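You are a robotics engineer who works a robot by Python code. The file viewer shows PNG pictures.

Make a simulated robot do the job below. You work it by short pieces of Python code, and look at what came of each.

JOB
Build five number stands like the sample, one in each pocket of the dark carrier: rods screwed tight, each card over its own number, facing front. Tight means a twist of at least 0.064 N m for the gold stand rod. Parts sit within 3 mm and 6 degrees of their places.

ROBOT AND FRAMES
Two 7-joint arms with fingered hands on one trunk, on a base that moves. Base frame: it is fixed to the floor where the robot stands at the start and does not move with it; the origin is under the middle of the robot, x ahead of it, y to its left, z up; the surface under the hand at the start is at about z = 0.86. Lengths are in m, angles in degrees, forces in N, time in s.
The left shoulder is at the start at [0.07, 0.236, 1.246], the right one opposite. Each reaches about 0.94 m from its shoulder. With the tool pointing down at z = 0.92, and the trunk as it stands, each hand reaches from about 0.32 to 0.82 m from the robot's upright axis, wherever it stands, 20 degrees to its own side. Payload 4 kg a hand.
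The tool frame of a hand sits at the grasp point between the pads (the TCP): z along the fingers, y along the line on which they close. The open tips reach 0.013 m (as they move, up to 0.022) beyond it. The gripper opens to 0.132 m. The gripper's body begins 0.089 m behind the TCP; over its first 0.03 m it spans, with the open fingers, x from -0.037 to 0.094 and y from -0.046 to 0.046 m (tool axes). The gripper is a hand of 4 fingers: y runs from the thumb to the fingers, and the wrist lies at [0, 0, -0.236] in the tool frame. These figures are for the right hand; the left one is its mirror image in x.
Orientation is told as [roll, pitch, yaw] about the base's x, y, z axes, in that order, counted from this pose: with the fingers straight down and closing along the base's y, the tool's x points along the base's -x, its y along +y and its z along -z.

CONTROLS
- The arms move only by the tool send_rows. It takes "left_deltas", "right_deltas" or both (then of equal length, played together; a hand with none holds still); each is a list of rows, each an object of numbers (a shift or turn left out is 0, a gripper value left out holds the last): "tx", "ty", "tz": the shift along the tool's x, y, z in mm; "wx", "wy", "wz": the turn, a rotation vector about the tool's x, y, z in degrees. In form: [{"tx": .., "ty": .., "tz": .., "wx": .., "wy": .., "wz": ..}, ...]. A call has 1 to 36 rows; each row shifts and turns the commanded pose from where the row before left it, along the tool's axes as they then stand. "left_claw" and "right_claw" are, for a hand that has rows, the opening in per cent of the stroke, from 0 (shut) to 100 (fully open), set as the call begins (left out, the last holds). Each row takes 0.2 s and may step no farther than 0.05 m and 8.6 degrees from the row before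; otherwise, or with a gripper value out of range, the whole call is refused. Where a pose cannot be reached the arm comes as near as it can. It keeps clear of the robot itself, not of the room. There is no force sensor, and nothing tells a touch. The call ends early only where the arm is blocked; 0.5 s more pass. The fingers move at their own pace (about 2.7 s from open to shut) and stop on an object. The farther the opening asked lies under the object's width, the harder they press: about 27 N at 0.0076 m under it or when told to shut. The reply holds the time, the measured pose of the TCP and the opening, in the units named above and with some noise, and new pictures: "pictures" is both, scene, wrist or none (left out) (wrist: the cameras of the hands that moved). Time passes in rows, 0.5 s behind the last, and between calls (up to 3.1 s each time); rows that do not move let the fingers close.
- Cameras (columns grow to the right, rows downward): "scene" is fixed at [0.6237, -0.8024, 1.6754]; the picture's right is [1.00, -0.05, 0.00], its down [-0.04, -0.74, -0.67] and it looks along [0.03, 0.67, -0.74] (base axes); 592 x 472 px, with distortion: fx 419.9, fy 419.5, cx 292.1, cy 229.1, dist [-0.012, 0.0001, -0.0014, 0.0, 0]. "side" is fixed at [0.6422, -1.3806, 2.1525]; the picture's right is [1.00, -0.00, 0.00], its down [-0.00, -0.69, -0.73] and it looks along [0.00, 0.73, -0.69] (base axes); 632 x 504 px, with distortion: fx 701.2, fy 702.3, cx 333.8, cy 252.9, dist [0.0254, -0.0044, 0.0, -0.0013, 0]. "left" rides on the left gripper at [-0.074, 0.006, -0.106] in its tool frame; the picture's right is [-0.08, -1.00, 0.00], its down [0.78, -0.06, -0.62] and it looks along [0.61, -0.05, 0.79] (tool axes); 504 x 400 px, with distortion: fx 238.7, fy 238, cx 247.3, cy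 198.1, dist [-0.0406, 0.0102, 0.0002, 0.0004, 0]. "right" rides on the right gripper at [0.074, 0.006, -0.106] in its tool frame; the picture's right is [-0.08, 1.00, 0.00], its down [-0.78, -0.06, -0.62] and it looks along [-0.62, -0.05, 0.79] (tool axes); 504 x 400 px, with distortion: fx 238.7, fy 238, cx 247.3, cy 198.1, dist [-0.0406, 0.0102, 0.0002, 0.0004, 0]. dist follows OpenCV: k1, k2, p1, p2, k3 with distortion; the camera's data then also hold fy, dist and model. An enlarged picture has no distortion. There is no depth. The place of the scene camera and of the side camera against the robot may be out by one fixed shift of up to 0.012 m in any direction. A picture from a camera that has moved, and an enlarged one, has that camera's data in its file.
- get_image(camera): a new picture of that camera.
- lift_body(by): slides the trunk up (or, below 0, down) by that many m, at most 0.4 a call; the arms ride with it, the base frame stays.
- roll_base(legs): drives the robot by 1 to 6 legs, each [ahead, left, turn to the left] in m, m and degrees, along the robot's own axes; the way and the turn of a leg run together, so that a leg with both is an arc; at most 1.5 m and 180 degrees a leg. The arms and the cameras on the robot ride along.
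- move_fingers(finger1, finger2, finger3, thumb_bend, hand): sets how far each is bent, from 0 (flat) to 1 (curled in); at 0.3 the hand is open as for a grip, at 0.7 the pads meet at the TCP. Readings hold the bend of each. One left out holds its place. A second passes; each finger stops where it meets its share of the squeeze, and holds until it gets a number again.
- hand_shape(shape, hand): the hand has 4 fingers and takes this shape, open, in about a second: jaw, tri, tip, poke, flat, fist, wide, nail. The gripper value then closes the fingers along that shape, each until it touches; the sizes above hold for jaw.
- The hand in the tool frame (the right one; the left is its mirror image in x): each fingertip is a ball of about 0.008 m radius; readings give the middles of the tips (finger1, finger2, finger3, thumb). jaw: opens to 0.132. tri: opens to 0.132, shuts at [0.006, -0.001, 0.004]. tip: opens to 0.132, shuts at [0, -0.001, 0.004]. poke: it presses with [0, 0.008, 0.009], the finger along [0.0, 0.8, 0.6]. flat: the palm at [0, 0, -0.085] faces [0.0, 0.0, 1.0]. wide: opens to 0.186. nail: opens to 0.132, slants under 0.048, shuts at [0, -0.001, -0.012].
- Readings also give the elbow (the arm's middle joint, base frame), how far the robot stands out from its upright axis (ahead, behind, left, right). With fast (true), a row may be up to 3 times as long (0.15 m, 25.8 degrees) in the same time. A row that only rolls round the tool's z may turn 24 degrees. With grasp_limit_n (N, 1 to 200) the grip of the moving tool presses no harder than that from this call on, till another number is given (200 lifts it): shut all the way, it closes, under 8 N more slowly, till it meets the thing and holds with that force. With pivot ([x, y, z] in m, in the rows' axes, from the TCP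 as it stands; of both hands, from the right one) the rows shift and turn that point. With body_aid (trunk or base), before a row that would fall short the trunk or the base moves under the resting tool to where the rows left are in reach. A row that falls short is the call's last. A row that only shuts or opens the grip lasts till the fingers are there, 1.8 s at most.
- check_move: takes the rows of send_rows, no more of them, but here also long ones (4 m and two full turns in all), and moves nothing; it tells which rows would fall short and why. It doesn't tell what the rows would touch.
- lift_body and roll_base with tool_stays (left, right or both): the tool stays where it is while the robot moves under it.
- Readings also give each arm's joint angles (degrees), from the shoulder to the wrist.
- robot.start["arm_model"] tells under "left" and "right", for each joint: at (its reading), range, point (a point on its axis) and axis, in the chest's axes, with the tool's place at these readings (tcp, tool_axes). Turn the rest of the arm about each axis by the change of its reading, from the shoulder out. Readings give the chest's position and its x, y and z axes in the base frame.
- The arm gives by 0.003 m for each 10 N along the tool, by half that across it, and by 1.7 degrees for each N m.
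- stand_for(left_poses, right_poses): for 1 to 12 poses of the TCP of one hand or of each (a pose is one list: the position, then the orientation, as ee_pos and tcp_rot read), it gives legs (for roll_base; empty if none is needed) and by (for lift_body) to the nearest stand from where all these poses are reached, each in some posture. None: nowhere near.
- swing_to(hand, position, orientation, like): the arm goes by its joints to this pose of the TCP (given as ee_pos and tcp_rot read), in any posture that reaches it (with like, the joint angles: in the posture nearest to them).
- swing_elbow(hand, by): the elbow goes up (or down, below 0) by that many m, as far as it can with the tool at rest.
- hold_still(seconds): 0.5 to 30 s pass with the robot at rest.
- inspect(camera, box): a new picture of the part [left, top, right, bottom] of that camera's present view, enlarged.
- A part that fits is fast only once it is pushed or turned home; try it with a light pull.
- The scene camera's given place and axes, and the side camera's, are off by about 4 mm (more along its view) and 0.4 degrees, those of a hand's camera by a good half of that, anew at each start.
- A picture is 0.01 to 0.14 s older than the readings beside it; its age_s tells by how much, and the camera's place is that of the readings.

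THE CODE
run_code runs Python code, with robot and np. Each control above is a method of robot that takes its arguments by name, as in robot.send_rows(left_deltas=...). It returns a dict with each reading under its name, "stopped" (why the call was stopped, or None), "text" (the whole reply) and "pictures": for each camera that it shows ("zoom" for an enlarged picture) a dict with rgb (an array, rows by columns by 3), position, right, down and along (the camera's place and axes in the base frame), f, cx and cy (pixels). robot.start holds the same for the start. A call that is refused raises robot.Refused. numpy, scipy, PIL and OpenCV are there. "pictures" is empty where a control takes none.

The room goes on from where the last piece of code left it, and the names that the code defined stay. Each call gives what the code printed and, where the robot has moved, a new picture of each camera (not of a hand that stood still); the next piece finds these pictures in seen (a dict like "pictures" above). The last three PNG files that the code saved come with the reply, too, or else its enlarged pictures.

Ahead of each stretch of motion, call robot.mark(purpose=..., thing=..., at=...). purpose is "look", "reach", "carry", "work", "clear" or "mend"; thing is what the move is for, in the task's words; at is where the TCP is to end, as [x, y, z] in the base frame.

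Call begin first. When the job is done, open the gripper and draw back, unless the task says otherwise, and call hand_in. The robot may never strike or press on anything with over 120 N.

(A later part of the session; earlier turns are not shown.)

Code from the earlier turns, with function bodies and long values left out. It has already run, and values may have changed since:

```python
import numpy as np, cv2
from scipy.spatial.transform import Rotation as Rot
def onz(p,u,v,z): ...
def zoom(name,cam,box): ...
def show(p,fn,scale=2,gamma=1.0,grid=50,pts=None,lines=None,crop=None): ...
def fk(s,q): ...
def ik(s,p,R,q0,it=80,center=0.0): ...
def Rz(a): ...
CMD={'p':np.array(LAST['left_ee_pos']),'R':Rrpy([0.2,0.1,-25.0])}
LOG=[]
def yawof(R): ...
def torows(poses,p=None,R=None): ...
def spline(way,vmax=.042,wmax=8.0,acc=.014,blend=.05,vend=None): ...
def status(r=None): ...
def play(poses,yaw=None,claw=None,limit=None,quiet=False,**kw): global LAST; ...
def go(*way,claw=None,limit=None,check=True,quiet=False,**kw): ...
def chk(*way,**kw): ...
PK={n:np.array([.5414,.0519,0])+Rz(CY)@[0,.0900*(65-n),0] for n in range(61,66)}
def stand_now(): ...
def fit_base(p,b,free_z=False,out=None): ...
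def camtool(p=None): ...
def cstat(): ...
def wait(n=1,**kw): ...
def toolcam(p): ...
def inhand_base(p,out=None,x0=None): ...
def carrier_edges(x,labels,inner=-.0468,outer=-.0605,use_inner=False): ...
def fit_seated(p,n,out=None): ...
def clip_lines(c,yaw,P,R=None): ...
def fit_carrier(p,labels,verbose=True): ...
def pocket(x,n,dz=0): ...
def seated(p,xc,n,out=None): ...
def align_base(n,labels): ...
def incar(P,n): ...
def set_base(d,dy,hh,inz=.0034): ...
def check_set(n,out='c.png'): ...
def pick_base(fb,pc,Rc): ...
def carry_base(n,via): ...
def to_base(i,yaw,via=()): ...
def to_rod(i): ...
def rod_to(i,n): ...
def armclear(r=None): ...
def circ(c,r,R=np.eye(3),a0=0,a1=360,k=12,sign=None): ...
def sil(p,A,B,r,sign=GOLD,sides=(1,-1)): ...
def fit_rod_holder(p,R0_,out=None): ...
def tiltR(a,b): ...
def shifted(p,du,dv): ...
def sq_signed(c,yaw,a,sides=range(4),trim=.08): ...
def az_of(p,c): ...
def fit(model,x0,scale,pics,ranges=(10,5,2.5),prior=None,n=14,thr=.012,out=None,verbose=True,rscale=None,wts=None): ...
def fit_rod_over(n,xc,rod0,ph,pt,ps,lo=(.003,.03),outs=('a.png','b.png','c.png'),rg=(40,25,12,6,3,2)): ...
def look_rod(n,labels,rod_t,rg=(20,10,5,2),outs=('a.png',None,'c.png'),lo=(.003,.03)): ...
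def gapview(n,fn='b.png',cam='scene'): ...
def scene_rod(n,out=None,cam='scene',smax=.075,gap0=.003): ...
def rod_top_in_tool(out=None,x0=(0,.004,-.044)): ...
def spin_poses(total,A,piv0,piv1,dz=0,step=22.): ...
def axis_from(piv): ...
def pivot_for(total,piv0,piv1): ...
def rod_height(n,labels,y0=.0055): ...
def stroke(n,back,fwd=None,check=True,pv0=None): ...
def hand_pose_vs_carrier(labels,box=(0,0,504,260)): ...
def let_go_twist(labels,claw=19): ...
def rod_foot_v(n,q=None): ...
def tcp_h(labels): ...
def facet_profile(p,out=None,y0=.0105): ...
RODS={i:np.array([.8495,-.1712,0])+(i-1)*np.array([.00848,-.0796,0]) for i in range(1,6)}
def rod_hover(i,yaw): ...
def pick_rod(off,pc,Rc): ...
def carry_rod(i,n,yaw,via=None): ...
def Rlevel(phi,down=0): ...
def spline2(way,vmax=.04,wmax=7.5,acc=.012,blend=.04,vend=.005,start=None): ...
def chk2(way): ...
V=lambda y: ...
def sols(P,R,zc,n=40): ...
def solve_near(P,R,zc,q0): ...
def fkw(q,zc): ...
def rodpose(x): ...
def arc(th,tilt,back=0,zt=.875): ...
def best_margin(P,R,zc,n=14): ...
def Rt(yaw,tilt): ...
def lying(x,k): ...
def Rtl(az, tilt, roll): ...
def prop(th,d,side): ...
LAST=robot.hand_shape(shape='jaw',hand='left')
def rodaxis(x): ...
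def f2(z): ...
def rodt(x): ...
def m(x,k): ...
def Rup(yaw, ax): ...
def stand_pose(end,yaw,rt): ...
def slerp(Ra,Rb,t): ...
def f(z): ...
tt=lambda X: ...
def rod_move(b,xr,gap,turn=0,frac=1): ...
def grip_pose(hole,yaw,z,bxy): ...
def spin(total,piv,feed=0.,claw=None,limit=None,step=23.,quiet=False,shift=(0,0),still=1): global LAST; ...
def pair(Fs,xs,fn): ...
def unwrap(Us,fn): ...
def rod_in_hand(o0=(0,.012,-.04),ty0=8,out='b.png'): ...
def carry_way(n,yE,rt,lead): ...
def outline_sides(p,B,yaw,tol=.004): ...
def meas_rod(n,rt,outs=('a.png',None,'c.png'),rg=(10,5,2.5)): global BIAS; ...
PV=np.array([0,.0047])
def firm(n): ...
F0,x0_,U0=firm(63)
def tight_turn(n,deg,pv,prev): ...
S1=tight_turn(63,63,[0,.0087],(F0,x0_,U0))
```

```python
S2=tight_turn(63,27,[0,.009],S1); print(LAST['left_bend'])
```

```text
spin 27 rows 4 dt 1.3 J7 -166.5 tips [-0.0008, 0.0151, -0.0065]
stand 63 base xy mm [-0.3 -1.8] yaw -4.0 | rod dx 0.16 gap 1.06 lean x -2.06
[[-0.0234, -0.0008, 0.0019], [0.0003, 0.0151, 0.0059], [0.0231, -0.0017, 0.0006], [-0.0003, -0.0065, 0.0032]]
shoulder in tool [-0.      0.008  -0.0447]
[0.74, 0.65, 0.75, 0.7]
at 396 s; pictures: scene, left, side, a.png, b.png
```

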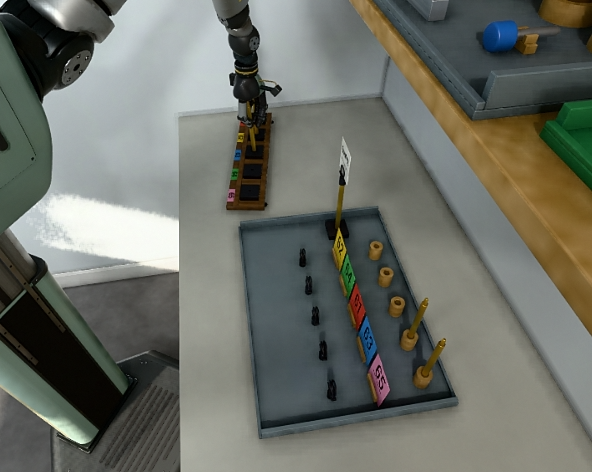

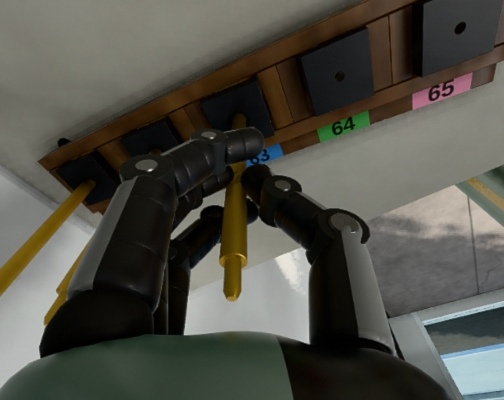

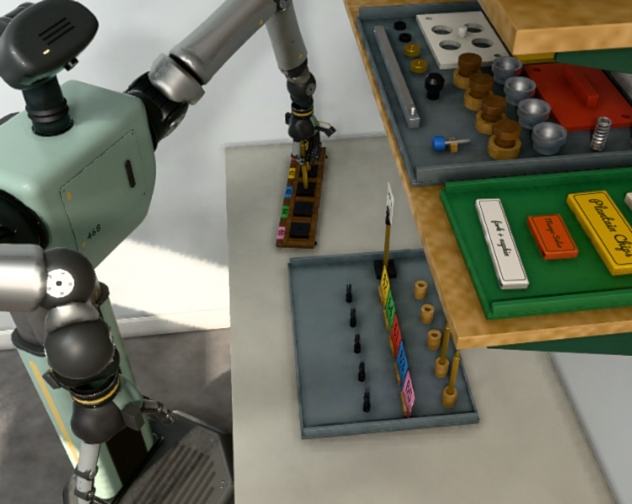

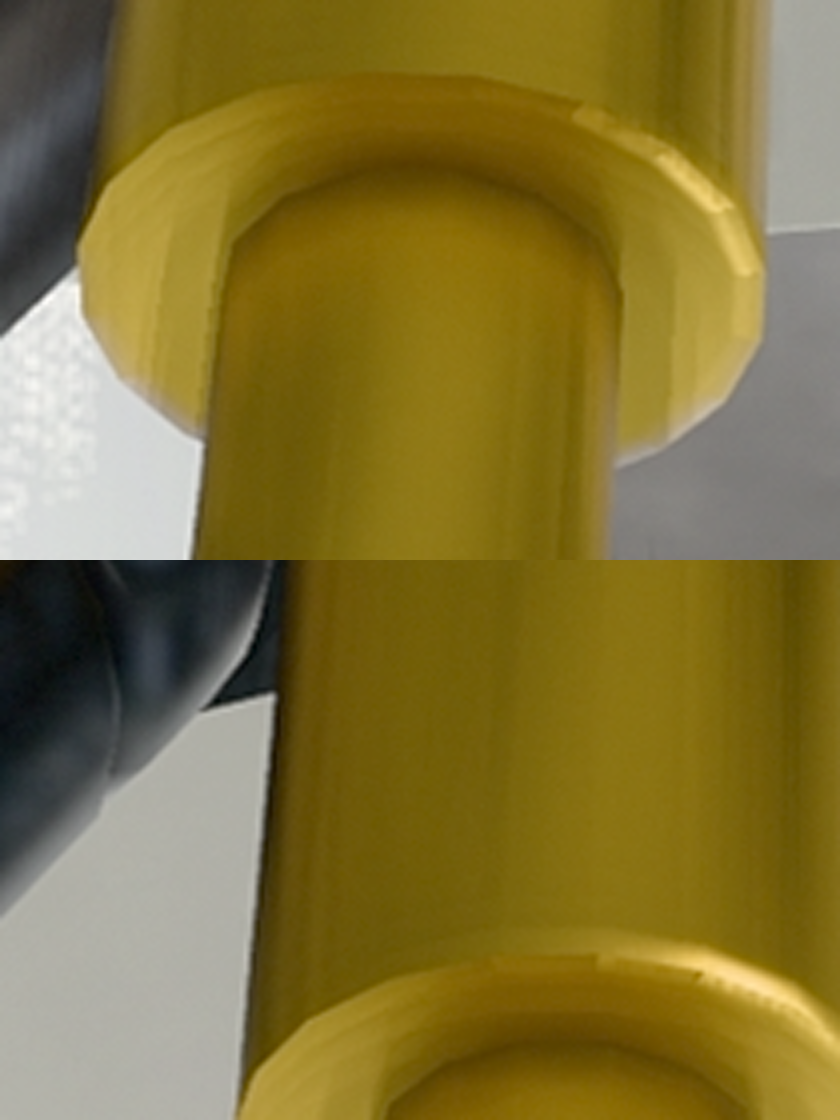

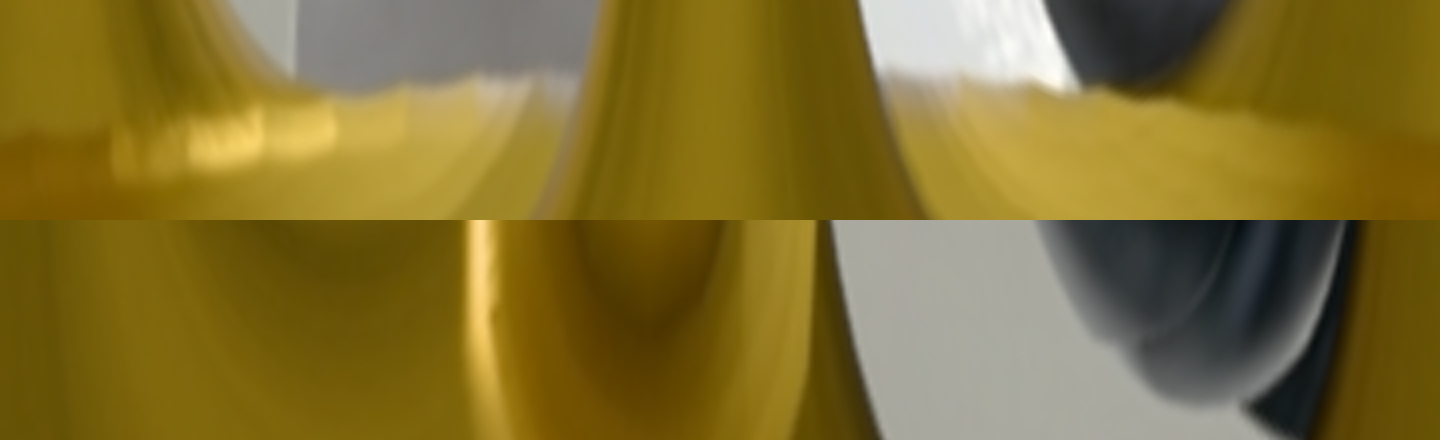

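```python
robot.mark(purpose='clear',thing='gold stand rod',at=[.553,.23,1.09])
wait(1,claw=26,quiet=True); print(LAST['left_fingertips']); scene_rod(63)
P=CMD['p'].copy(); Pc=P+CMD['R']@[0,.006,0]; y0=CMD['yaw']; print(y0)
def vchk2(S,way,full=False):
    Sx,Sy,H,zc=S; c0,H0=stand_now(); c=np.array([Sx,Sy,zc])-Rz(H)@[.0662,.2367,0]; poses=[]
    for P,R in way: poses.append((Rz(H0-H)@(np.array(P)-c)+c0,Rz(H0-H)@R))
    try: t=robot.check_move(left_deltas=torows(poses))['text'].split('\nleft fingertips')[0]
    except robot.Refused as e: return 'refused '+str(e)[:60]
    return t if full else ('OK' if 'every row' in t else t.replace('left hand would fall short: ','').replace(' (1 is at the shoulder)','').split('; another')[0].split('; with')[0].replace('at its end','').replace('short by ','').replace('degrees','')[:70])
def rodway(i,n,yE=330):
    H=rod_hover(i,186); k=PK[n]
    return [([.565,.1,1.03],V(y0+70)),([.66,-.22,1.035],V(y0+160)),([.77,H[1]+.03,1.069],V(178)),(H,V(186)),(H-[0,0,.089],V(186)),(H+[0,0,.01],V(186)),([.735,H[1]+.06,1.079],V(211)),([.63,-.2,1.045],V(255)),([k[0]+.01,k[1]-.05,1.035],V(yE-20)),([k[0],k[1],1.02],V(yE)),([k[0],k[1],1.0],V(yE)),([k[0],k[1],1.0],V(yE-150)),([k[0],k[1],1.0],V(yE-300))]
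import time; t0=time.time()
for S in[(.32,-.175,-25,1.40),(.32,-.2,-25,1.40),(.33,-.22,-25,1.40),(.33,-.22,-15,1.40),(.31,-.22,-25,1.42),(.30,-.25,-25,1.40),(.33,-.22,-25,1.44),(.35,-.2,-25,1.44),(.33,-.25,-25,1.44)]:
    print(S,'| R4',vchk2(S,rodway(4,64)),'| R5',vchk2(S,rodway(5,65)))
print(time.time()-t0)
```

```text
[[-0.0227, 0.0242, 0.0057], [0.0002, 0.0271, 0.0051], [0.0232, 0.0252, 0.0057], [0.0001, -0.0268, 0.0035]]
stand 63 base xy mm [-0.4 -2.9] yaw -4.4 | rod dx 0.83 gap 0.94 lean x 0.26
-31
(0.32, -0.175, -25, 1.4) | R4 row 4, 5, 6, 7, 9, 10, 11, 12, 13 (row 4: joint 1, 2 ; 0.099 m and 7.0 | R5 row 3, 4, 5, 6, 7, 9, 10, 11, 12, 13 (row 3: joint 1, 2 ; 0.076 m and 
(0.32, -0.2, -25, 1.4) | R4 row 4, 5, 6, 7, 9, 10, 11, 12, 13 (row 4: joint 1, 2 ; 0.07 m and 5.0  | R5 row 3, 4, 5, 6, 7, 9, 10, 11, 12, 13 (row 3: joint 1, 2 ; 0.05 m and 9
(0.33, -0.22, -25, 1.4) | R4 row 4, 5, 6, 9, 10, 11, 12, 13 (row 4: joint 1, 2 ; 0.043 m and 3.0  | R5 row 3, 4, 5, 6, 7, 9, 10, 11, 12, 13 (row 3: joint 1, 2 ; 0.026 m and 
(0.33, -0.22, -15, 1.4) | R4 row 3, 4, 5, 6, 7 (row 3: joint 1, 2 ; 0.009 m and 2.0  | R5 row 3, 4, 5, 6, 7, 9, 10, 11, 12, 13 (row 3: joint 1, 2 ; 0.092 m and 
(0.31, -0.22, -25, 1.42) | R4 row 4, 5, 6, 7, 9, 10, 11, 12, 13 (row 4: joint 1, 2 ; 0.069 m and 5.0 | R5 row 3, 4, 5, 6, 7, 9, 10, 11, 12, 13 (row 3: joint 1, 2 ; 0.045 m and 
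(0.3, -0.25, -25, 1.4) | R4 row 4, 5, 6 (row 4: joint 1, 2 ; 0.037 m and 3.0  | R5 row 3, 4, 5, 6, 7, 9, 10, 11, 12, 13 (row 3: joint 1, 2 ; 0.009 m and 
(0.33, -0.22, -25, 1.44) | R4 row 4, 5, 6, 7, 9, 10, 11, 12, 13 (row 4: joint 1, 2 ; 0.069 m and 5.0 | R5 row 3, 4, 5, 6, 7, 9, 10, 11, 12, 13 (row 3: joint 1, 2 ; 0.051 m and 
(0.35, -0.2, -25, 1.44) | R4 row 4, 5, 6, 7, 9, 10, 11, 12, 13 (row 4: joint 1, 2 ; 0.08 m and 5.0  | R5 row 3, 4, 5, 6, 7, 9, 10, 11, 12, 13 (row 3: joint 1, 2 ; 0.067 m and 
(0.33, -0.25, -25, 1.44) | R4 row 4, 5, 6, 9, 10, 11, 12, 13 (row 4: joint 1, 2 ; 0.037 m and 3.0  | R5 row 3, 4, 5, 6, 7, 9, 10, 11, 12, 13 (row 3: joint 1, 2 ; 0.02 m and 4
21.919038772583008
at 398 s; pictures: scene, left, side, 955_zoom.png
```

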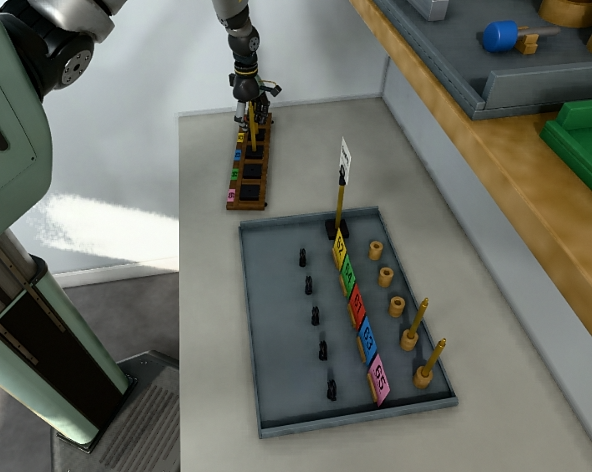

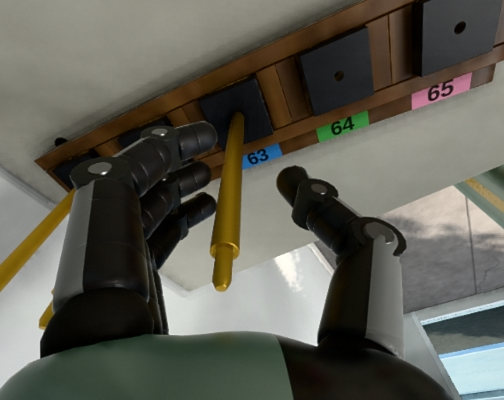

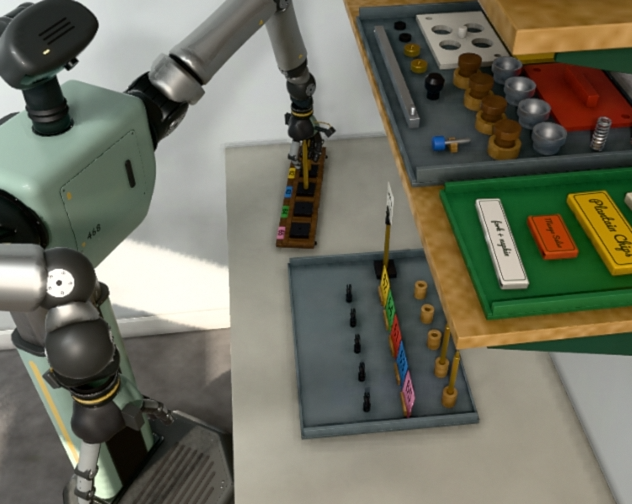

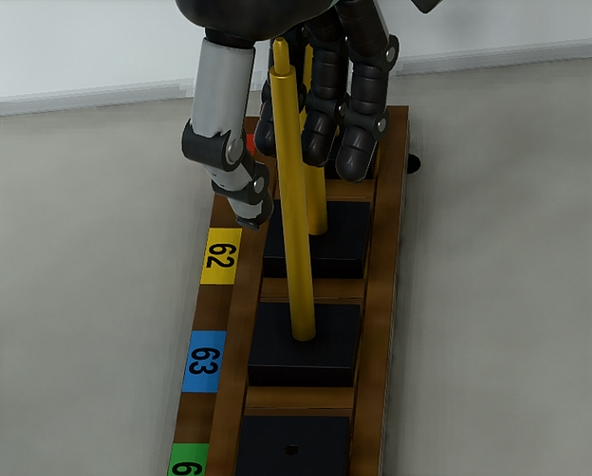

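```python
def rodway(i,n,yE=330,sp=260):
    H=rod_hover(i,186); k=PK[n]
    return [([.553,.23,1.09],V(y0+70)),([.56,.12,1.06],V(y0+150)),([.58,0,1.03],V(y0+200)),([.66,-.22,1.035],V(186)),([.77,H[1]+.03,1.069],V(186)),(H,V(186)),(H-[0,0,.089],V(186)),(H+[0,0,.01],V(186)),([.735,H[1]+.06,1.079],V(211)),([.63,-.2,1.045],V(255)),([k[0]+.01,k[1]-.05,1.035],V(yE-20)),([k[0],k[1],1.02],V(yE)),([k[0],k[1],1.0],V(yE)),([k[0],k[1],1.0],V(yE-sp/2)),([k[0],k[1],1.0],V(yE-sp))]
for S in[(.32,-.175,-25,1.40),(.32,-.2,-25,1.40),(.33,-.22,-25,1.40),(.33,-.22,-15,1.40),(.31,-.22,-25,1.42),(.30,-.25,-25,1.40),(.33,-.22,-25,1.44),(.35,-.2,-25,1.44),(.33,-.25,-25,1.44)]:
    print(S,'| R4',vchk2(S,rodway(4,64)),'| R5',vchk2(S,rodway(5,65)))
```

```text
(0.32, -0.175, -25, 1.4) | R4 row 6, 7, 8, 9, 11, 12, 13, 14, 15 (row 6: joint 1, 2 ; 0.1 m and 0.0  | R5 row 5, 6, 7, 8, 9, 11, 12, 13, 14, 15 (row 5: joint 1, 2 ; 0.077 m and
(0.32, -0.2, -25, 1.4) | R4 row 6, 7, 8, 9, 11, 12, 13, 14, 15 (row 6: joint 1, 2 ; 0.072 m and 0. | R5 row 5, 6, 7, 8, 9, 11, 12, 13, 14, 15 (row 5: joint 1, 2 ; 0.05 m and 
(0.33, -0.22, -25, 1.4) | R4 OK | R5 OK
(0.33, -0.22, -15, 1.4) | R4 row 5, 6, 7, 8, 9, 11, 12, 13, 14, 15 (row 5: joint 1, 2 ; 0.008 m and | R5 row 5, 6, 7, 8, 9, 11, 12, 13, 14, 15 (row 5: joint 1, 2 ; 0.089 m and
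(0.31, -0.22, -25, 1.42) | R4 OK | R5 OK
(0.3, -0.25, -25, 1.4) | R4 OK | R5 OK
(0.33, -0.22, -25, 1.44) | R4 OK | R5 OK
(0.35, -0.2, -25, 1.44) | R4 OK | R5 OK
(0.33, -0.25, -25, 1.44) | R4 OK | R5 OK
at 398 s; pictures: scene, side
```

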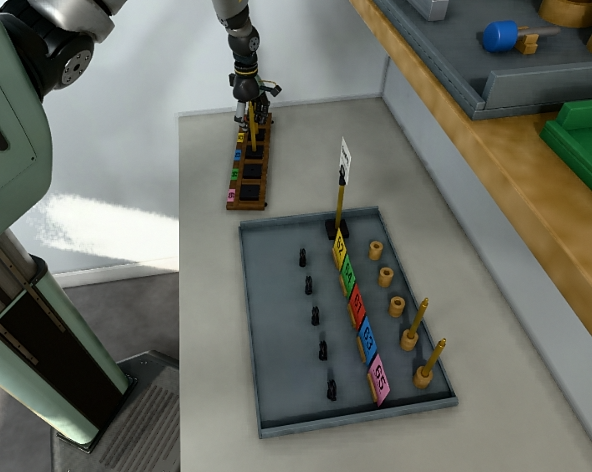

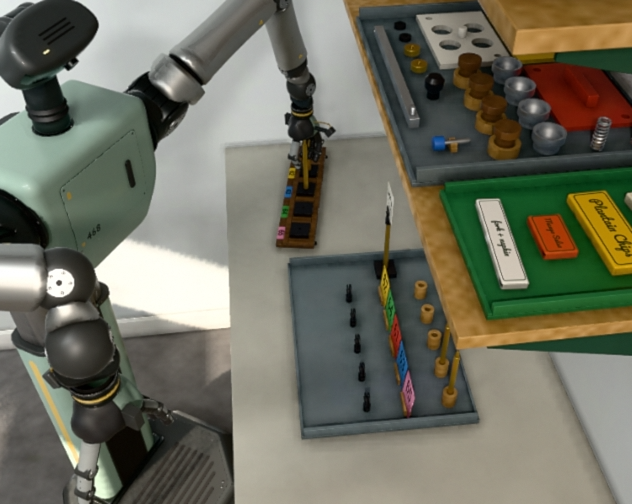

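```python
poses=spline([([Pc[0],Pc[1],1.02],y0+8),([Pc[0],Pc[1],1.088],y0+36)],vmax=.03,acc=.012,blend=.01,vend=.015)
rows=torows(poses)+[dict(wz=-22.)]*7+[dict(wz=-8.)]
print(robot.check_move(left_deltas=rows)['text'][:80])
LAST=robot.send_rows(left_deltas=rows); CMD['p']=poses[-1][0]; CMD['yaw']=y0+36+162; CMD['R']=V(CMD['yaw']); LOG.append((dict(CMD),LAST)); status(); cstat()
```

```text
every row is in reach
left fingertips at the last pose, as now bent (base frame)
t 401.4 pos [0.553  0.2281 1.0879] rot [0.0, -0.1, 166.8] err mm [ 1.6 -1.9 -0.1] deg [ 0.02  0.1  -0.2 ] gap 0.0335 
  q [12.4, 130.6, -73.2, 104.4, -28.0, 27.0, 10.3] elbow [0.3599, 0.1175, 1.6017] chest z 1.4001 stopped None
  cam-derived tcp [0.5519 0.2285 1.0879] err mm [ 0.5 -1.5 -0.1] deg [-0.05  0.1  -0.05]
at 401 s; pictures: scene, left, side
```

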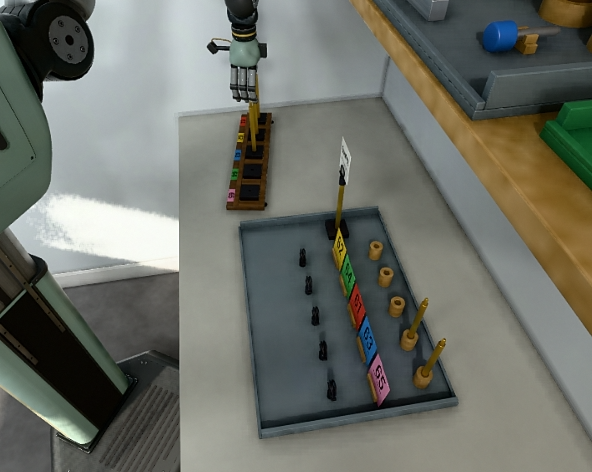

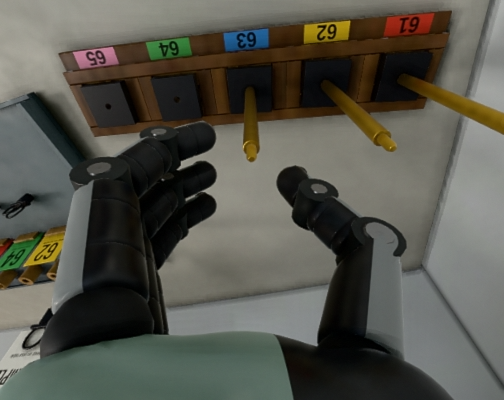

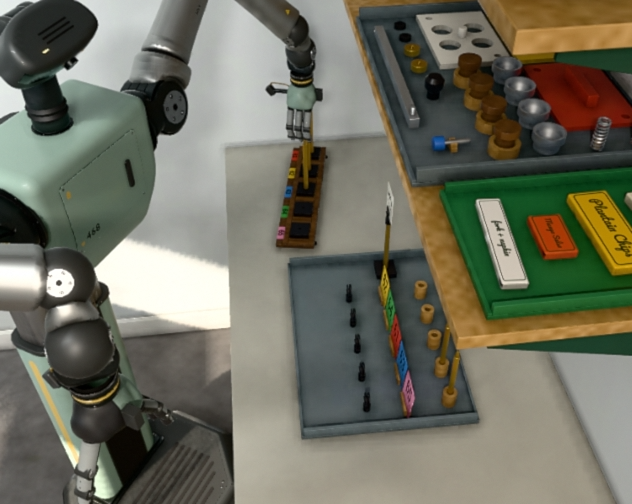

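```python
CARD={62:(.761,-.180),64:(.769,-.260),61:(.778,-.340),63:(.786,-.419),65:(.795,-.499)}
def RC(yaw,t,face): return Rz(face)@Rot.from_rotvec([np.radians(t),0,0]).as_matrix()@V(yaw)
def cardway(n,yaw,t,zh=1.157):
    c=CARD[n]; k=PK[n]; Ra=RC(yaw,t,5.8); Rb=RC(yaw,t,-3.8)
    w=[([.58,0,1.06],RC((yaw+167)/2,0,0)),([.66,-.2,1.02],Ra),([c[0],c[1],.99],Ra),([c[0],c[1],.9155],Ra),([c[0],c[1],1.0],Ra),([.67,-.17,1.06],Ra),([.61,-.06,1.13],Rb),([.57,.03,zh],Rb),([k[0],k[1],zh],Rb),([k[0],k[1],1.118],Rb),([k[0],k[1],1.175],Rb)]
    return w
S=(.33,-.22,-25,1.455)
for n in(61,63,65):
    for yaw,t in((90,30),(90,15),(90,0),(90,-15),(270,0),(270,-15),(270,-30)):
        print(n,yaw,t,vchk2(S,cardway(n,yaw,t)))
```

```text
61 90 30 row 7, 8, 9, 10, 11 (row 7: joint 3, 5 ; 0.089 m and 6.0 
61 90 15 row 7, 8, 9, 10, 11 (row 7: joint 3, 5 ; 0.087 m and 6.0 
61 90 0 OK
61 90 -15 row 9, 10, 11 (row 9: the arm is stretched; 0.032 m and 0.0 ; no clear
61 270 0 OK
61 270 -15 row 9, 10, 11 (row 9: the arm is stretched; 0.032 m and 0.0 ; no clear
61 270 -30 row 9, 10, 11 (row 9: joint 3 ; 0.094 m and 0.0 ; no clear posture rea
63 90 30 row 4, 7, 8, 9, 10, 11 (row 4: joint 3 ; 0.007 m and 0.0 
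63 90 15 row 7, 8, 9, 10, 11 (row 7: joint 3, 5 ; 0.087 m and 6.0 
63 90 0 OK
63 90 -15 OK
63 270 0 OK
63 270 -15 OK
63 270 -30 OK
65 90 30 row 3, 4, 5, 7, 8, 9, 10, 11 (row 3: joint 3, 5 ; 0.04 m and 0.0 ; the
65 90 15 row 7, 8, 9, 10, 11 (row 7: joint 3, 5 ; 0.088 m and 6.0 
65 90 0 OK
65 90 -15 OK
65 270 0 OK
65 270 -15 OK
65 270 -30 OK
at 401 s; pictures: scene, side
```

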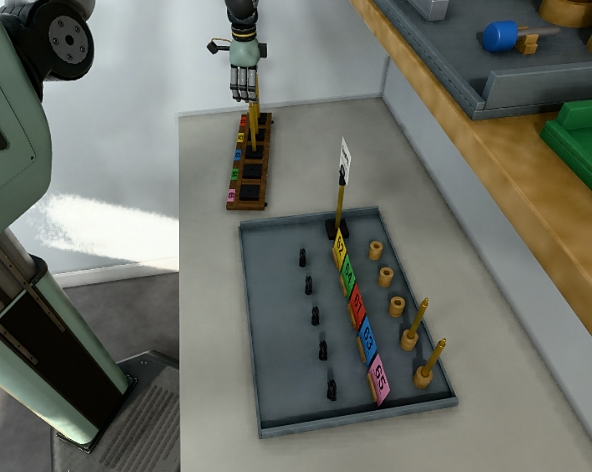

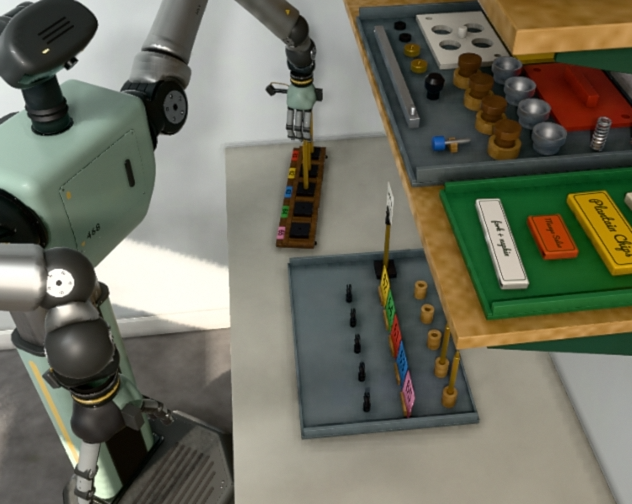

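```python
pr=robot.get_image(camera='right')['pictures']['right']; show(pr,'a.png',scale=2,gamma=.8,grid=50)
print(pr['position'],pr['along'])
pd=robot.get_image(camera='side')['pictures']['side']; show(pd,'b.png',scale=1.7,gamma=.8,grid=50)
print(robot.check_move(left_deltas=[dict(tz=1.)])['text'])
print(LAST['stands out'])
```

```text
[ 0.2738 -0.8229  1.3878] [ 0.5363 -0.3036 -0.7875]
every row is in reach
left fingertips at the last pose, as now bent (base frame): [[0.525, 0.211, 1.083], [0.547, 0.206, 1.083], [0.569, 0.2, 1.083], [0.559, 0.256, 1.084]]
[0.487, 0.288, 0.768, 0.569]
at 401 s; pictures: scene, side, a.png, b.png
```

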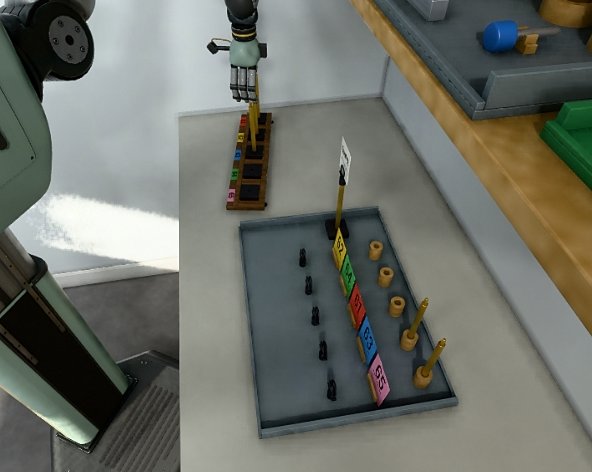

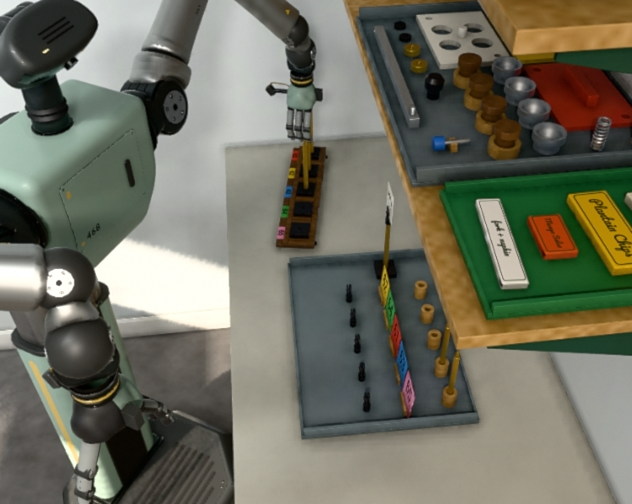

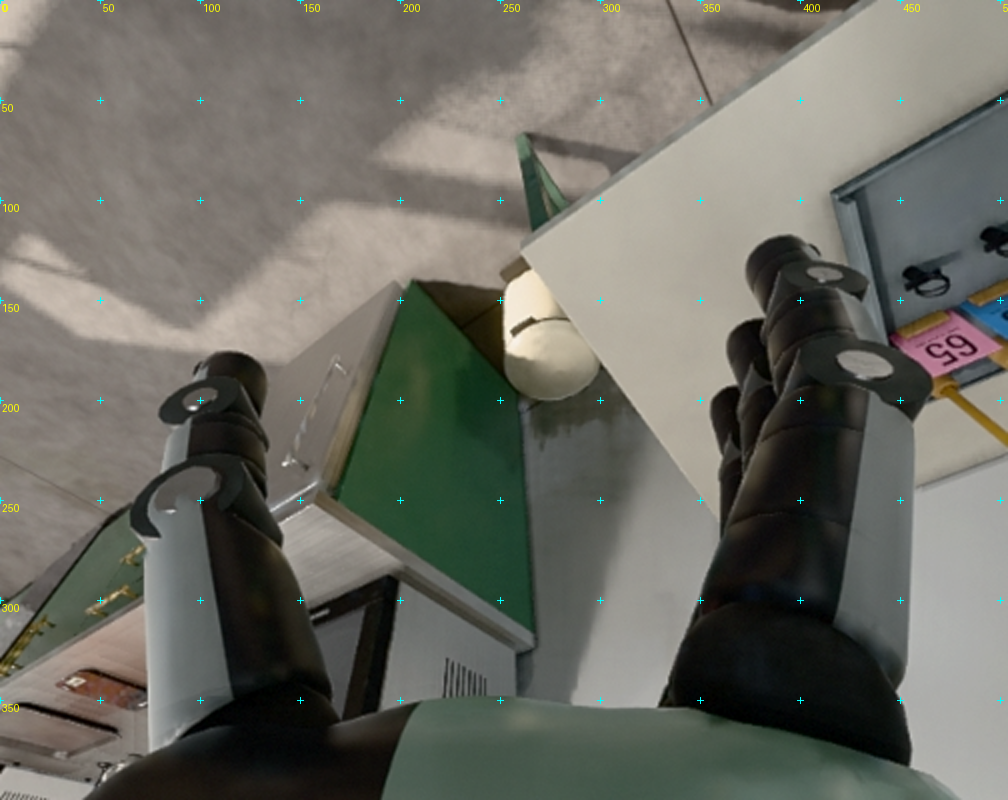

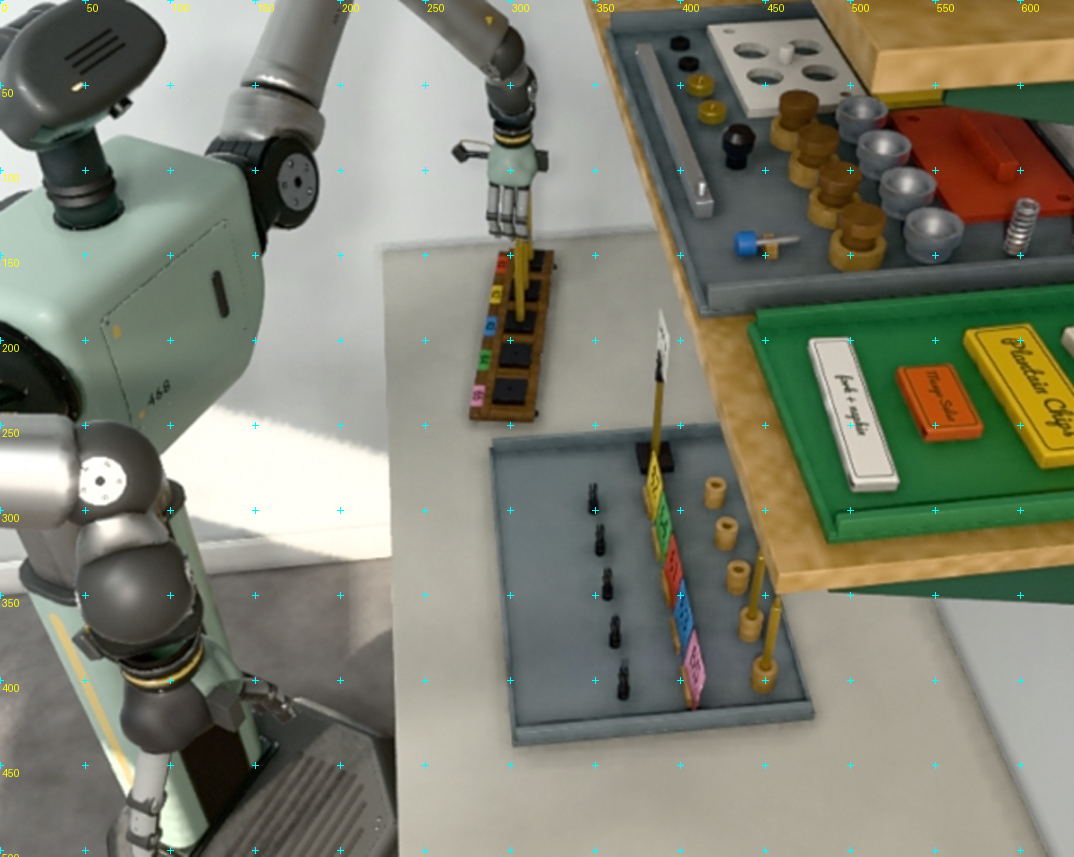

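```python
print('table corner',onz(pr,260,124,.86),'leg foot',onz(pr,262,66,0),'cabinet top corner',onz(pr,160,243,.9),'cabinet foot',onz(pr,203,141,.1),'microwave corner',onz(pr,197,289,.9))
y0=167
def rodway(i,n,yE=330,sp=340):
    H=rod_hover(i,186); k=PK[n]
    return [([.60,0,1.04],V(172)),([.66,-.22,1.035],V(180)),([.77,H[1]+.03,1.069],V(186)),(H,V(186)),(H-[0,0,.089],V(186)),(H+[0,0,.01],V(186)),([.735,H[1]+.06,1.079],V(211)),([.63,-.2,1.045],V(255)),([k[0]+.01,k[1]-.05,1.035],V(yE-20)),([k[0],k[1],1.02],V(yE)),([k[0],k[1],1.0],V(yE)),([k[0],k[1],1.0],V(yE-sp/3)),([k[0],k[1],1.0],V(yE-sp*2/3)),([k[0],k[1],1.0],V(yE-sp))]
for S in[(.33,-.22,-25,1.40),(.33,-.22,-25,1.42),(.32,-.23,-25,1.41)]:
  for yE,sp in((330,375),(315,375)):
    print(S,yE,'| R4',vchk2(S,rodway(4,64,yE,sp)),'| R5',vchk2(S,rodway(5,65,yE,sp)))
```

```text
table corner [ 0.4616 -0.8958  0.86  ] leg foot [ 0.4971 -0.8605  0.    ] cabinet top corner [ 0.6261 -1.3304  0.9   ] cabinet foot [ 0.6582 -1.3345  0.1   ] microwave corner [ 0.8894 -1.3883  0.9   ]
(0.33, -0.22, -25, 1.4) 330 | R4 OK | R5 OK
(0.33, -0.22, -25, 1.4) 315 | R4 row 14 (row 14: joint 1, 7 ; 0.001 m and 14.0  | R5 row 14 (row 14: joint 1, 2, 7 ; 0.001 m and 15.0 
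(0.33, -0.22, -25, 1.42) 330 | R4 OK | R5 OK
(0.33, -0.22, -25, 1.42) 315 | R4 row 14 (row 14: joint 1, 7 ; 0.001 m and 14.0  | R5 row 14 (row 14: joint 1, 7 ; 0.002 m and 14.0 
(0.32, -0.23, -25, 1.41) 330 | R4 OK | R5 OK
(0.32, -0.23, -25, 1.41) 315 | R4 row 14 (row 14: joint 1, 7 ; 0.001 m and 12.0  | R5 row 14 (row 14: joint 1, 7 ; 0.001 m and 13.0
at 401 s; pictures: scene, side
```

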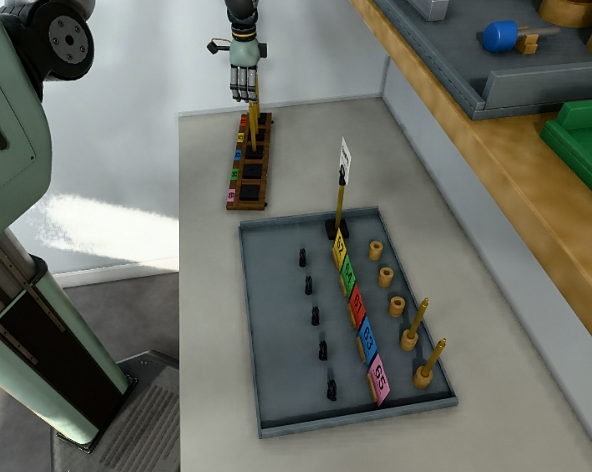

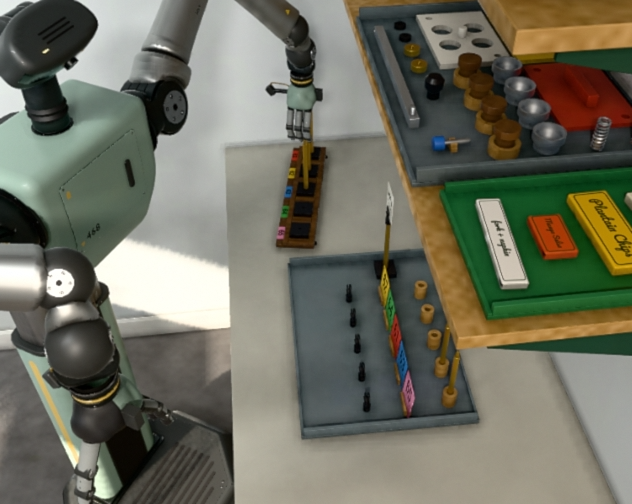

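```python
robot.mark(purpose='reach',thing='gold stand rod',at=[*RODS[4][:2],.98])
LAST=robot.roll_base(legs=[[.082,-.042,0]]); print(LAST['stopped'],LAST['robot x, y, heading'],LAST['chest position'],LAST['right_ee_pos'])
def resync():
    ps=[camtool() for _ in range(3)]; p=np.mean([a[0] for a in ps],0); y=np.mean([yawof(a[1]) for a in ps]); y+=360*round((CMD['yaw']-y)/360)
    print('tcp',p,'yaw',y,'tilt',np.degrees(Rot.from_matrix(ps[0][1]@V(y).T).as_rotvec()).round(2)); CMD['p']=p; CMD['yaw']=y; CMD['R']=V(y)
resync(); status()
H4=rod_hover(4,186)-[.002,0,0]
way=[([.60,0,1.04],172),([.66,-.22,1.035],180),([.77,H4[1]+.03,1.069],186),(H4,186)]
print(chk(*way,blend=.04))
```

```text
None [0.16, -0.4049, -24.9] [0.1693, -0.412, 1.4007] [0.3992, -0.9338, 1.279]
tcp [0.6095 0.1525 1.0887] yaw 167.0504384127198 tilt [ 0.07  0.34 -0.  ]
t 403.1 pos [0.611  0.1534 1.0885] rot [-0.1, -0.3, 166.8] err mm [ 1.5  0.9 -0.2] deg [ 0.17  0.27 -0.25] gap 0.0335 
  q [12.2, 130.5, -73.1, 104.3, -28.0, 27.2, 10.3] elbow [0.4177, 0.0463, 1.6035] chest z 1.4007 stopped None
(19, 'every row is in reach')
at 403 s; pictures: scene, right, left, side
```

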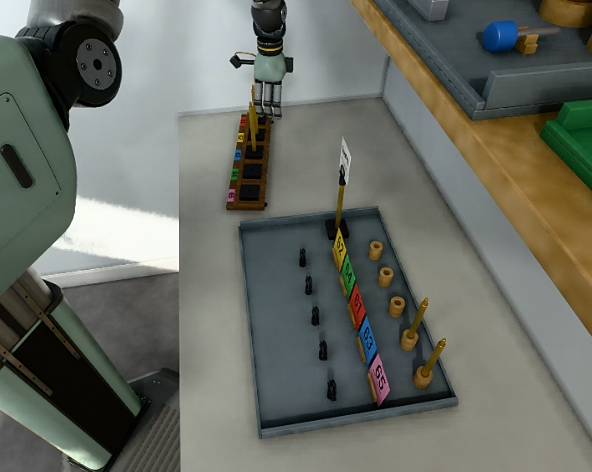

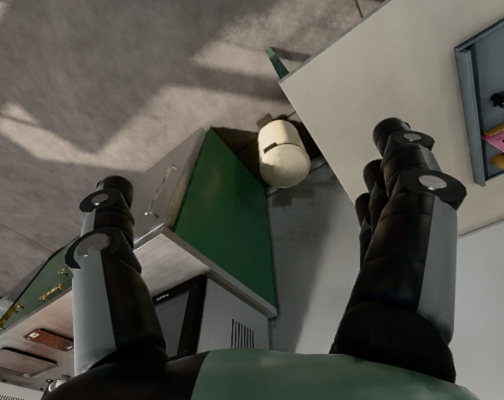

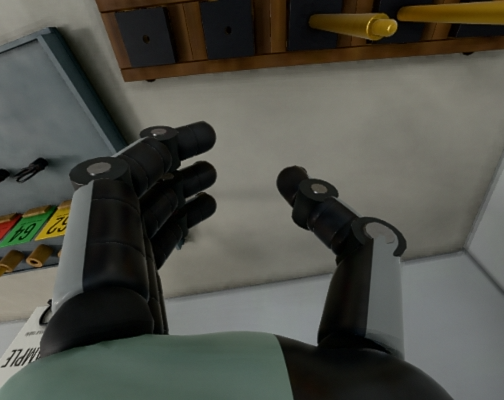

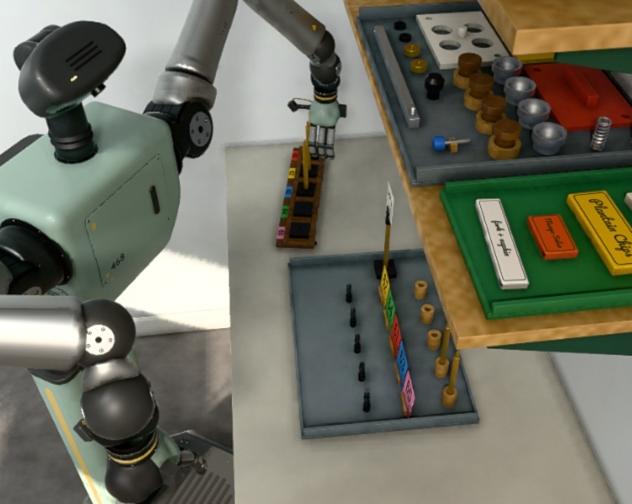

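```python
go(([.605,0,1.04],172),([.655,-.21,1.035],180),blend=.04,vend=.02); armclear()
```

```text
t 406.8 pos [ 0.655  -0.2082  1.0322] rot [0.0, -0.2, 179.8] err mm [ 0.   1.8 -2.8] deg [ 0.   0.2 -0.2] gap 0.0335 
  q [-38.5, 111.9, 15.0, 128.8, -59.6, -1.7, 73.4] elbow [0.5602, 0.0161, 1.4945] chest z 1.4021 stopped None
  elbow [0.561 0.018 1.49 ] j5 [ 0.655 -0.206  1.348] axis to shelf 0.102
at 407 s; pictures: scene, left, side
```

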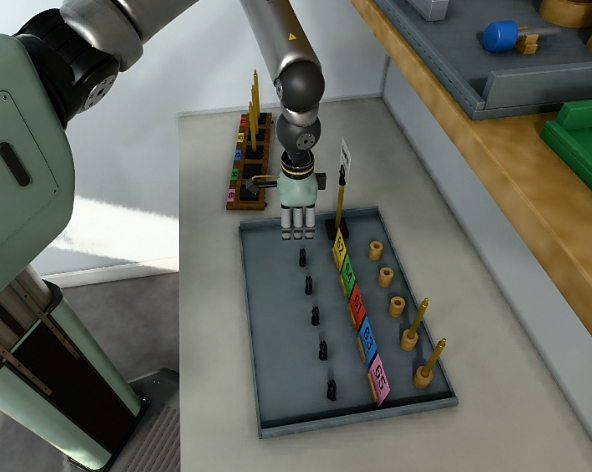

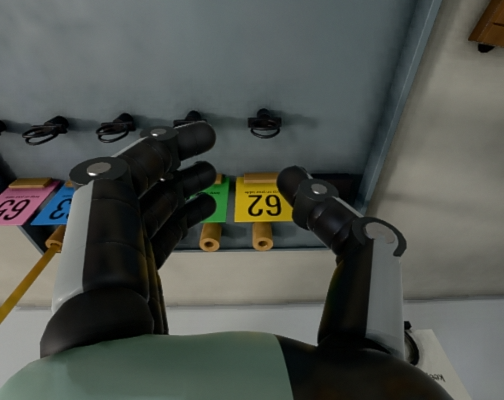

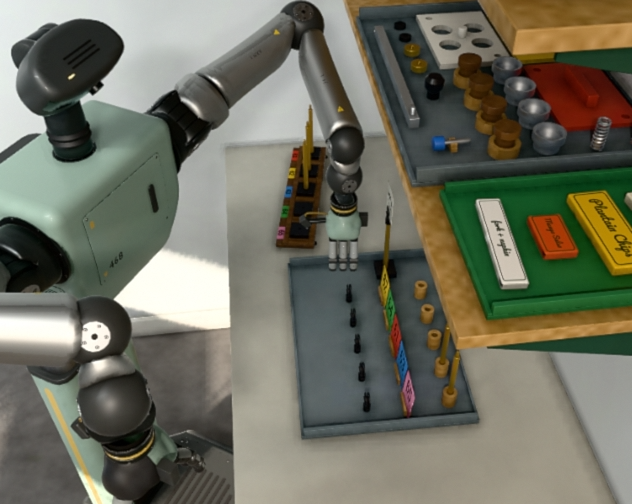

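```python
c0,H0=stand_now(); q_now=np.array(LAST['left_joint angles']); zc=c0[2]
def arm_pts(q,zc):
    x,R,Pj,_=fk('left',q); c=np.r_[c0[:2],zc]; return (Rz(H0)@Pj.T).T+c,Rz(H0)@x+c,Rz(H0)@R
def shelfdist(W):
    best=9
    for a,b in[(W[1],W[3]),(W[3],W[4]),(W[4],W[5])]:
        for t in np.linspace(0,1,21):
            q=a+(b-a)*t; dx=(.6618-(q[1]-.067)*.126-q[0])*.992; dz=max(1.504-q[2],q[2]-1.56,0); best=min(best,np.hypot(max(dx,0),dz))
    return best
for T in([.66,-.24,1.045],[.70,-.31,1.06],[.76,-.37,1.069]):
    for seed in([70,65,-95,120,-70,0,60],[50,65,-75,120,-70,0,60]):
        q1,e=ik('left',Rz(-H0)@(np.array(T)-c0),Rz(-H0)@V(184),seed,it=120); print(T,q1.round(0),round(e,5),'elbow',arm_pts(q1,zc)[0][3].round(3))
        for t in(.2,.4,.6,.8):
            W,x,R=arm_pts(q_now+(q1-q_now)*t,zc); print('    ',x.round(3),'tilt',round(np.degrees(np.arccos(-R[2,2])),1),'elbow',W[3].round(2),'shelf',round(shelfdist(W),3))
```

```text
[0.66, -0.24, 1.045] [ 89.  76. -98. 127. -83.  -5.  80.] 0.00024 elbow [0.571 0.024 1.396]
     [ 0.656 -0.157  1.043] tilt 1.4 elbow [0.51 0.06 1.48] shelf 0.127
     [ 0.644 -0.156  1.033] tilt 3.3 elbow [0.49 0.08 1.44] shelf 0.152
     [ 0.635 -0.19   1.022] tilt 6.7 elbow [0.5  0.08 1.39] shelf 0.169
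     [ 0.639 -0.228  1.024] tilt 6.4 elbow [0.53 0.06 1.38] shelf 0.168
[0.66, -0.24, 1.045] [ 89.  76. -98. 127. -83.  -5.  80.] 0.00079 elbow [0.571 0.024 1.396]
     [ 0.656 -0.157  1.043] tilt 1.4 elbow [0.51 0.06 1.48] shelf 0.127
     [ 0.644 -0.157  1.033] tilt 3.3 elbow [0.49 0.08 1.44] shelf 0.151
     [ 0.636 -0.19   1.022] tilt 6.7 elbow [0.5  0.08 1.39] shelf 0.169
     [ 0.639 -0.228  1.024] tilt 6.4 elbow [0.53 0.06 1.38] shelf 0.168
[0.7, -0.31, 1.06] [  94.   62. -100.  117.  -83.   -1.   84.] 0.0001 elbow [ 0.623 -0.041  1.41 ]
     [ 0.66  -0.164  1.036] tilt 2.7 elbow [0.51 0.07 1.46] shelf 0.133
     [ 0.651 -0.186  1.018] tilt 8.7 elbow [0.5  0.08 1.4 ] shelf 0.165
     [ 0.648 -0.246  1.009] tilt 13.5 elbow [0.53 0.06 1.36] shelf 0.183
     [ 0.66  -0.299  1.021] tilt 11.4 elbow [0.58 0.01 1.36] shelf 0.168
[0.7, -0.31, 1.06] [  94.   62. -100.  117.  -83.   -1.   84.] 0.0001 elbow [ 0.623 -0.041  1.41 ]
     [ 0.66  -0.164  1.036] tilt 2.7 elbow [0.51 0.07 1.46] shelf 0.133
     [ 0.651 -0.186  1.018] tilt 8.7 elbow [0.5  0.08 1.4 ] shelf 0.165
     [ 0.648 -0.246  1.009] tilt 13.5 elbow [0.53 0.06 1.36] shelf 0.183
     [ 0.66  -0.299  1.021] tilt 11.4 elbow [0.58 0.01 1.36] shelf 0.168
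[0.76, -0.37, 1.069] [  94.   49. -100.  100.  -83.    2.   79.] 9e-05 elbow [ 0.656 -0.11   1.417]
     [ 0.672 -0.163  1.028] tilt 4.5 elbow [0.51 0.07 1.45] shelf 0.138
     [ 0.672 -0.197  1.   ] tilt 12.6 elbow [0.5  0.07 1.37] shelf 0.18
     [ 0.678 -0.279  0.988] tilt 18.4 elbow [0.55 0.03 1.33] shelf 0.203
     [ 0.701 -0.35   1.009] tilt 15.0 elbow [ 0.61 -0.04  1.34] shelf 0.176
[0.76, -0.37, 1.069] [  94.   49. -100.  100.  -83.    2.   79.] 9e-05 elbow [ 0.656 -0.11   1.417]
     [ 0.672 -0.163  1.028] tilt 4.5 elbow [0.51 0.07 1.45] shelf 0.138
     [ 0.672 -0.197  1.   ] tilt 12.6 elbow [0.5  0.07 1.37] shelf 0.18
     [ 0.678 -0.279  0.988] tilt 18.4 elbow [0.55 0.03 1.33] shelf 0.203
     [ 0.701 -0.35   1.009] tilt 15.0 elbow [ 0.61 -0.04  1.34] shelf 0.176
at 407 s; pictures: none, as the robot has not moved
```

```python
T=[.665,-.265,1.048]; q1,e=ik('left',Rz(-H0)@(np.array(T)-c0),Rz(-H0)@V(184),[70,65,-95,120,-70,0,60],it=120); print(q1.round(0))
LAST=robot.swing_to(hand='left',position=T,orientation=[0,0,-176],like=[float(v) for v in q1]); CMD['p']=np.array(T); CMD['yaw']=184; CMD['R']=V(184); status(); cstat(); armclear()
print(chk(([.77,H4[1]+.03,1.066],186),(H4-[0,0,.003],186),blend=.04))
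```

```text
[ 91.  71. -99. 125. -83.  -5.  83.]
t 411.9 pos [ 0.6654 -0.2645  1.0477] rot [0.0, -0.2, -176.0] err mm [ 0.4  0.5 -0.3] deg [-0.01  0.2   0.  ] gap 0.0335 
  q [87.9, 71.8, -95.6, 126.0, -84.1, -5.0, 83.0] elbow [0.5873, 0.0076, 1.3921] chest z 1.4019 stopped None
  cam-derived tcp [ 0.666  -0.2652  1.0479] err mm [ 1.  -0.2 -0.1] deg [-0.13  0.14  0.1 ]
  elbow [0.587 0.007 1.394] j5 [ 0.669 -0.261  1.363] axis to shelf 0.137
(9, 'every row is in reach')
at 412 s; pictures: scene, left, side
```

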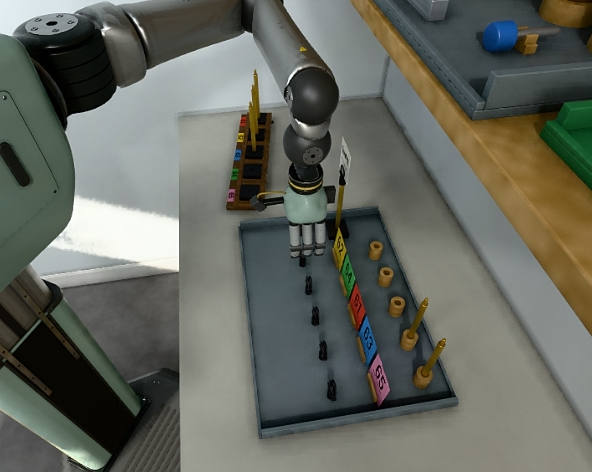

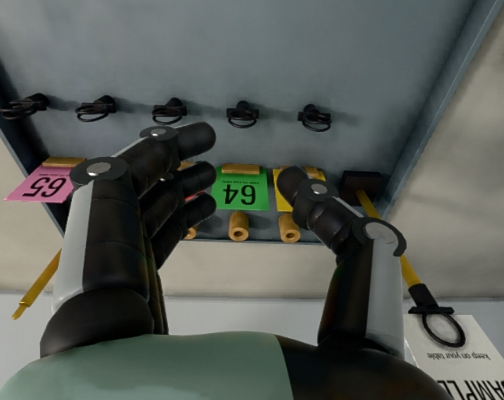

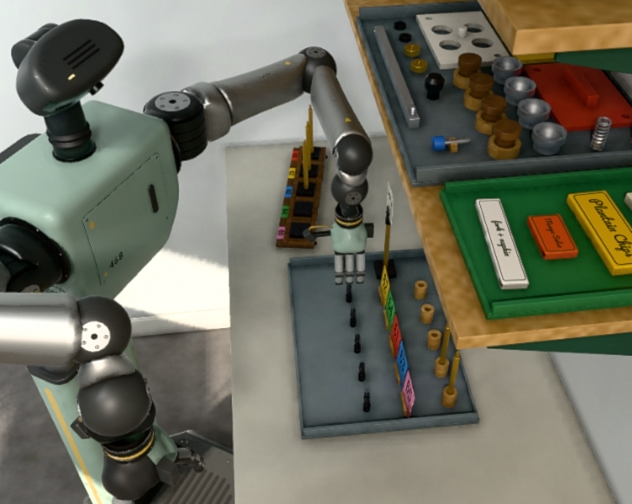

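```python
p=zoom('lr','left',[170,180,320,299]); show(p,'a.png',scale=1.5,gamma=.7,grid=50)
def mh(x,k):
    c=np.array([x[0],x[1],.9025]); az=az_of(p,c); return p,circ(c,.0149,Rz(az),80,280,8,np.array([.8,.4,-.45]))
for i in(1,2):
    x=fit(mh,RODS[i][:2]+[.0015,0],[.001,.001],[p],ranges=(25,10,4,2),n=6,out='b.png'); print(i,x,((x-RODS[i][:2])*1000).round(1))
```

```text
fit: n [(48, 48)] median px [np.float64(0.21)]
1 [ 0.8506 -0.1714] [ 1.1 -0.2]
  fit: n [(48, 48)] median px [np.float64(0.26)]
2 [ 0.8585 -0.2506] [0.5 0.2]
at 412 s; pictures: a.png, b.png
```

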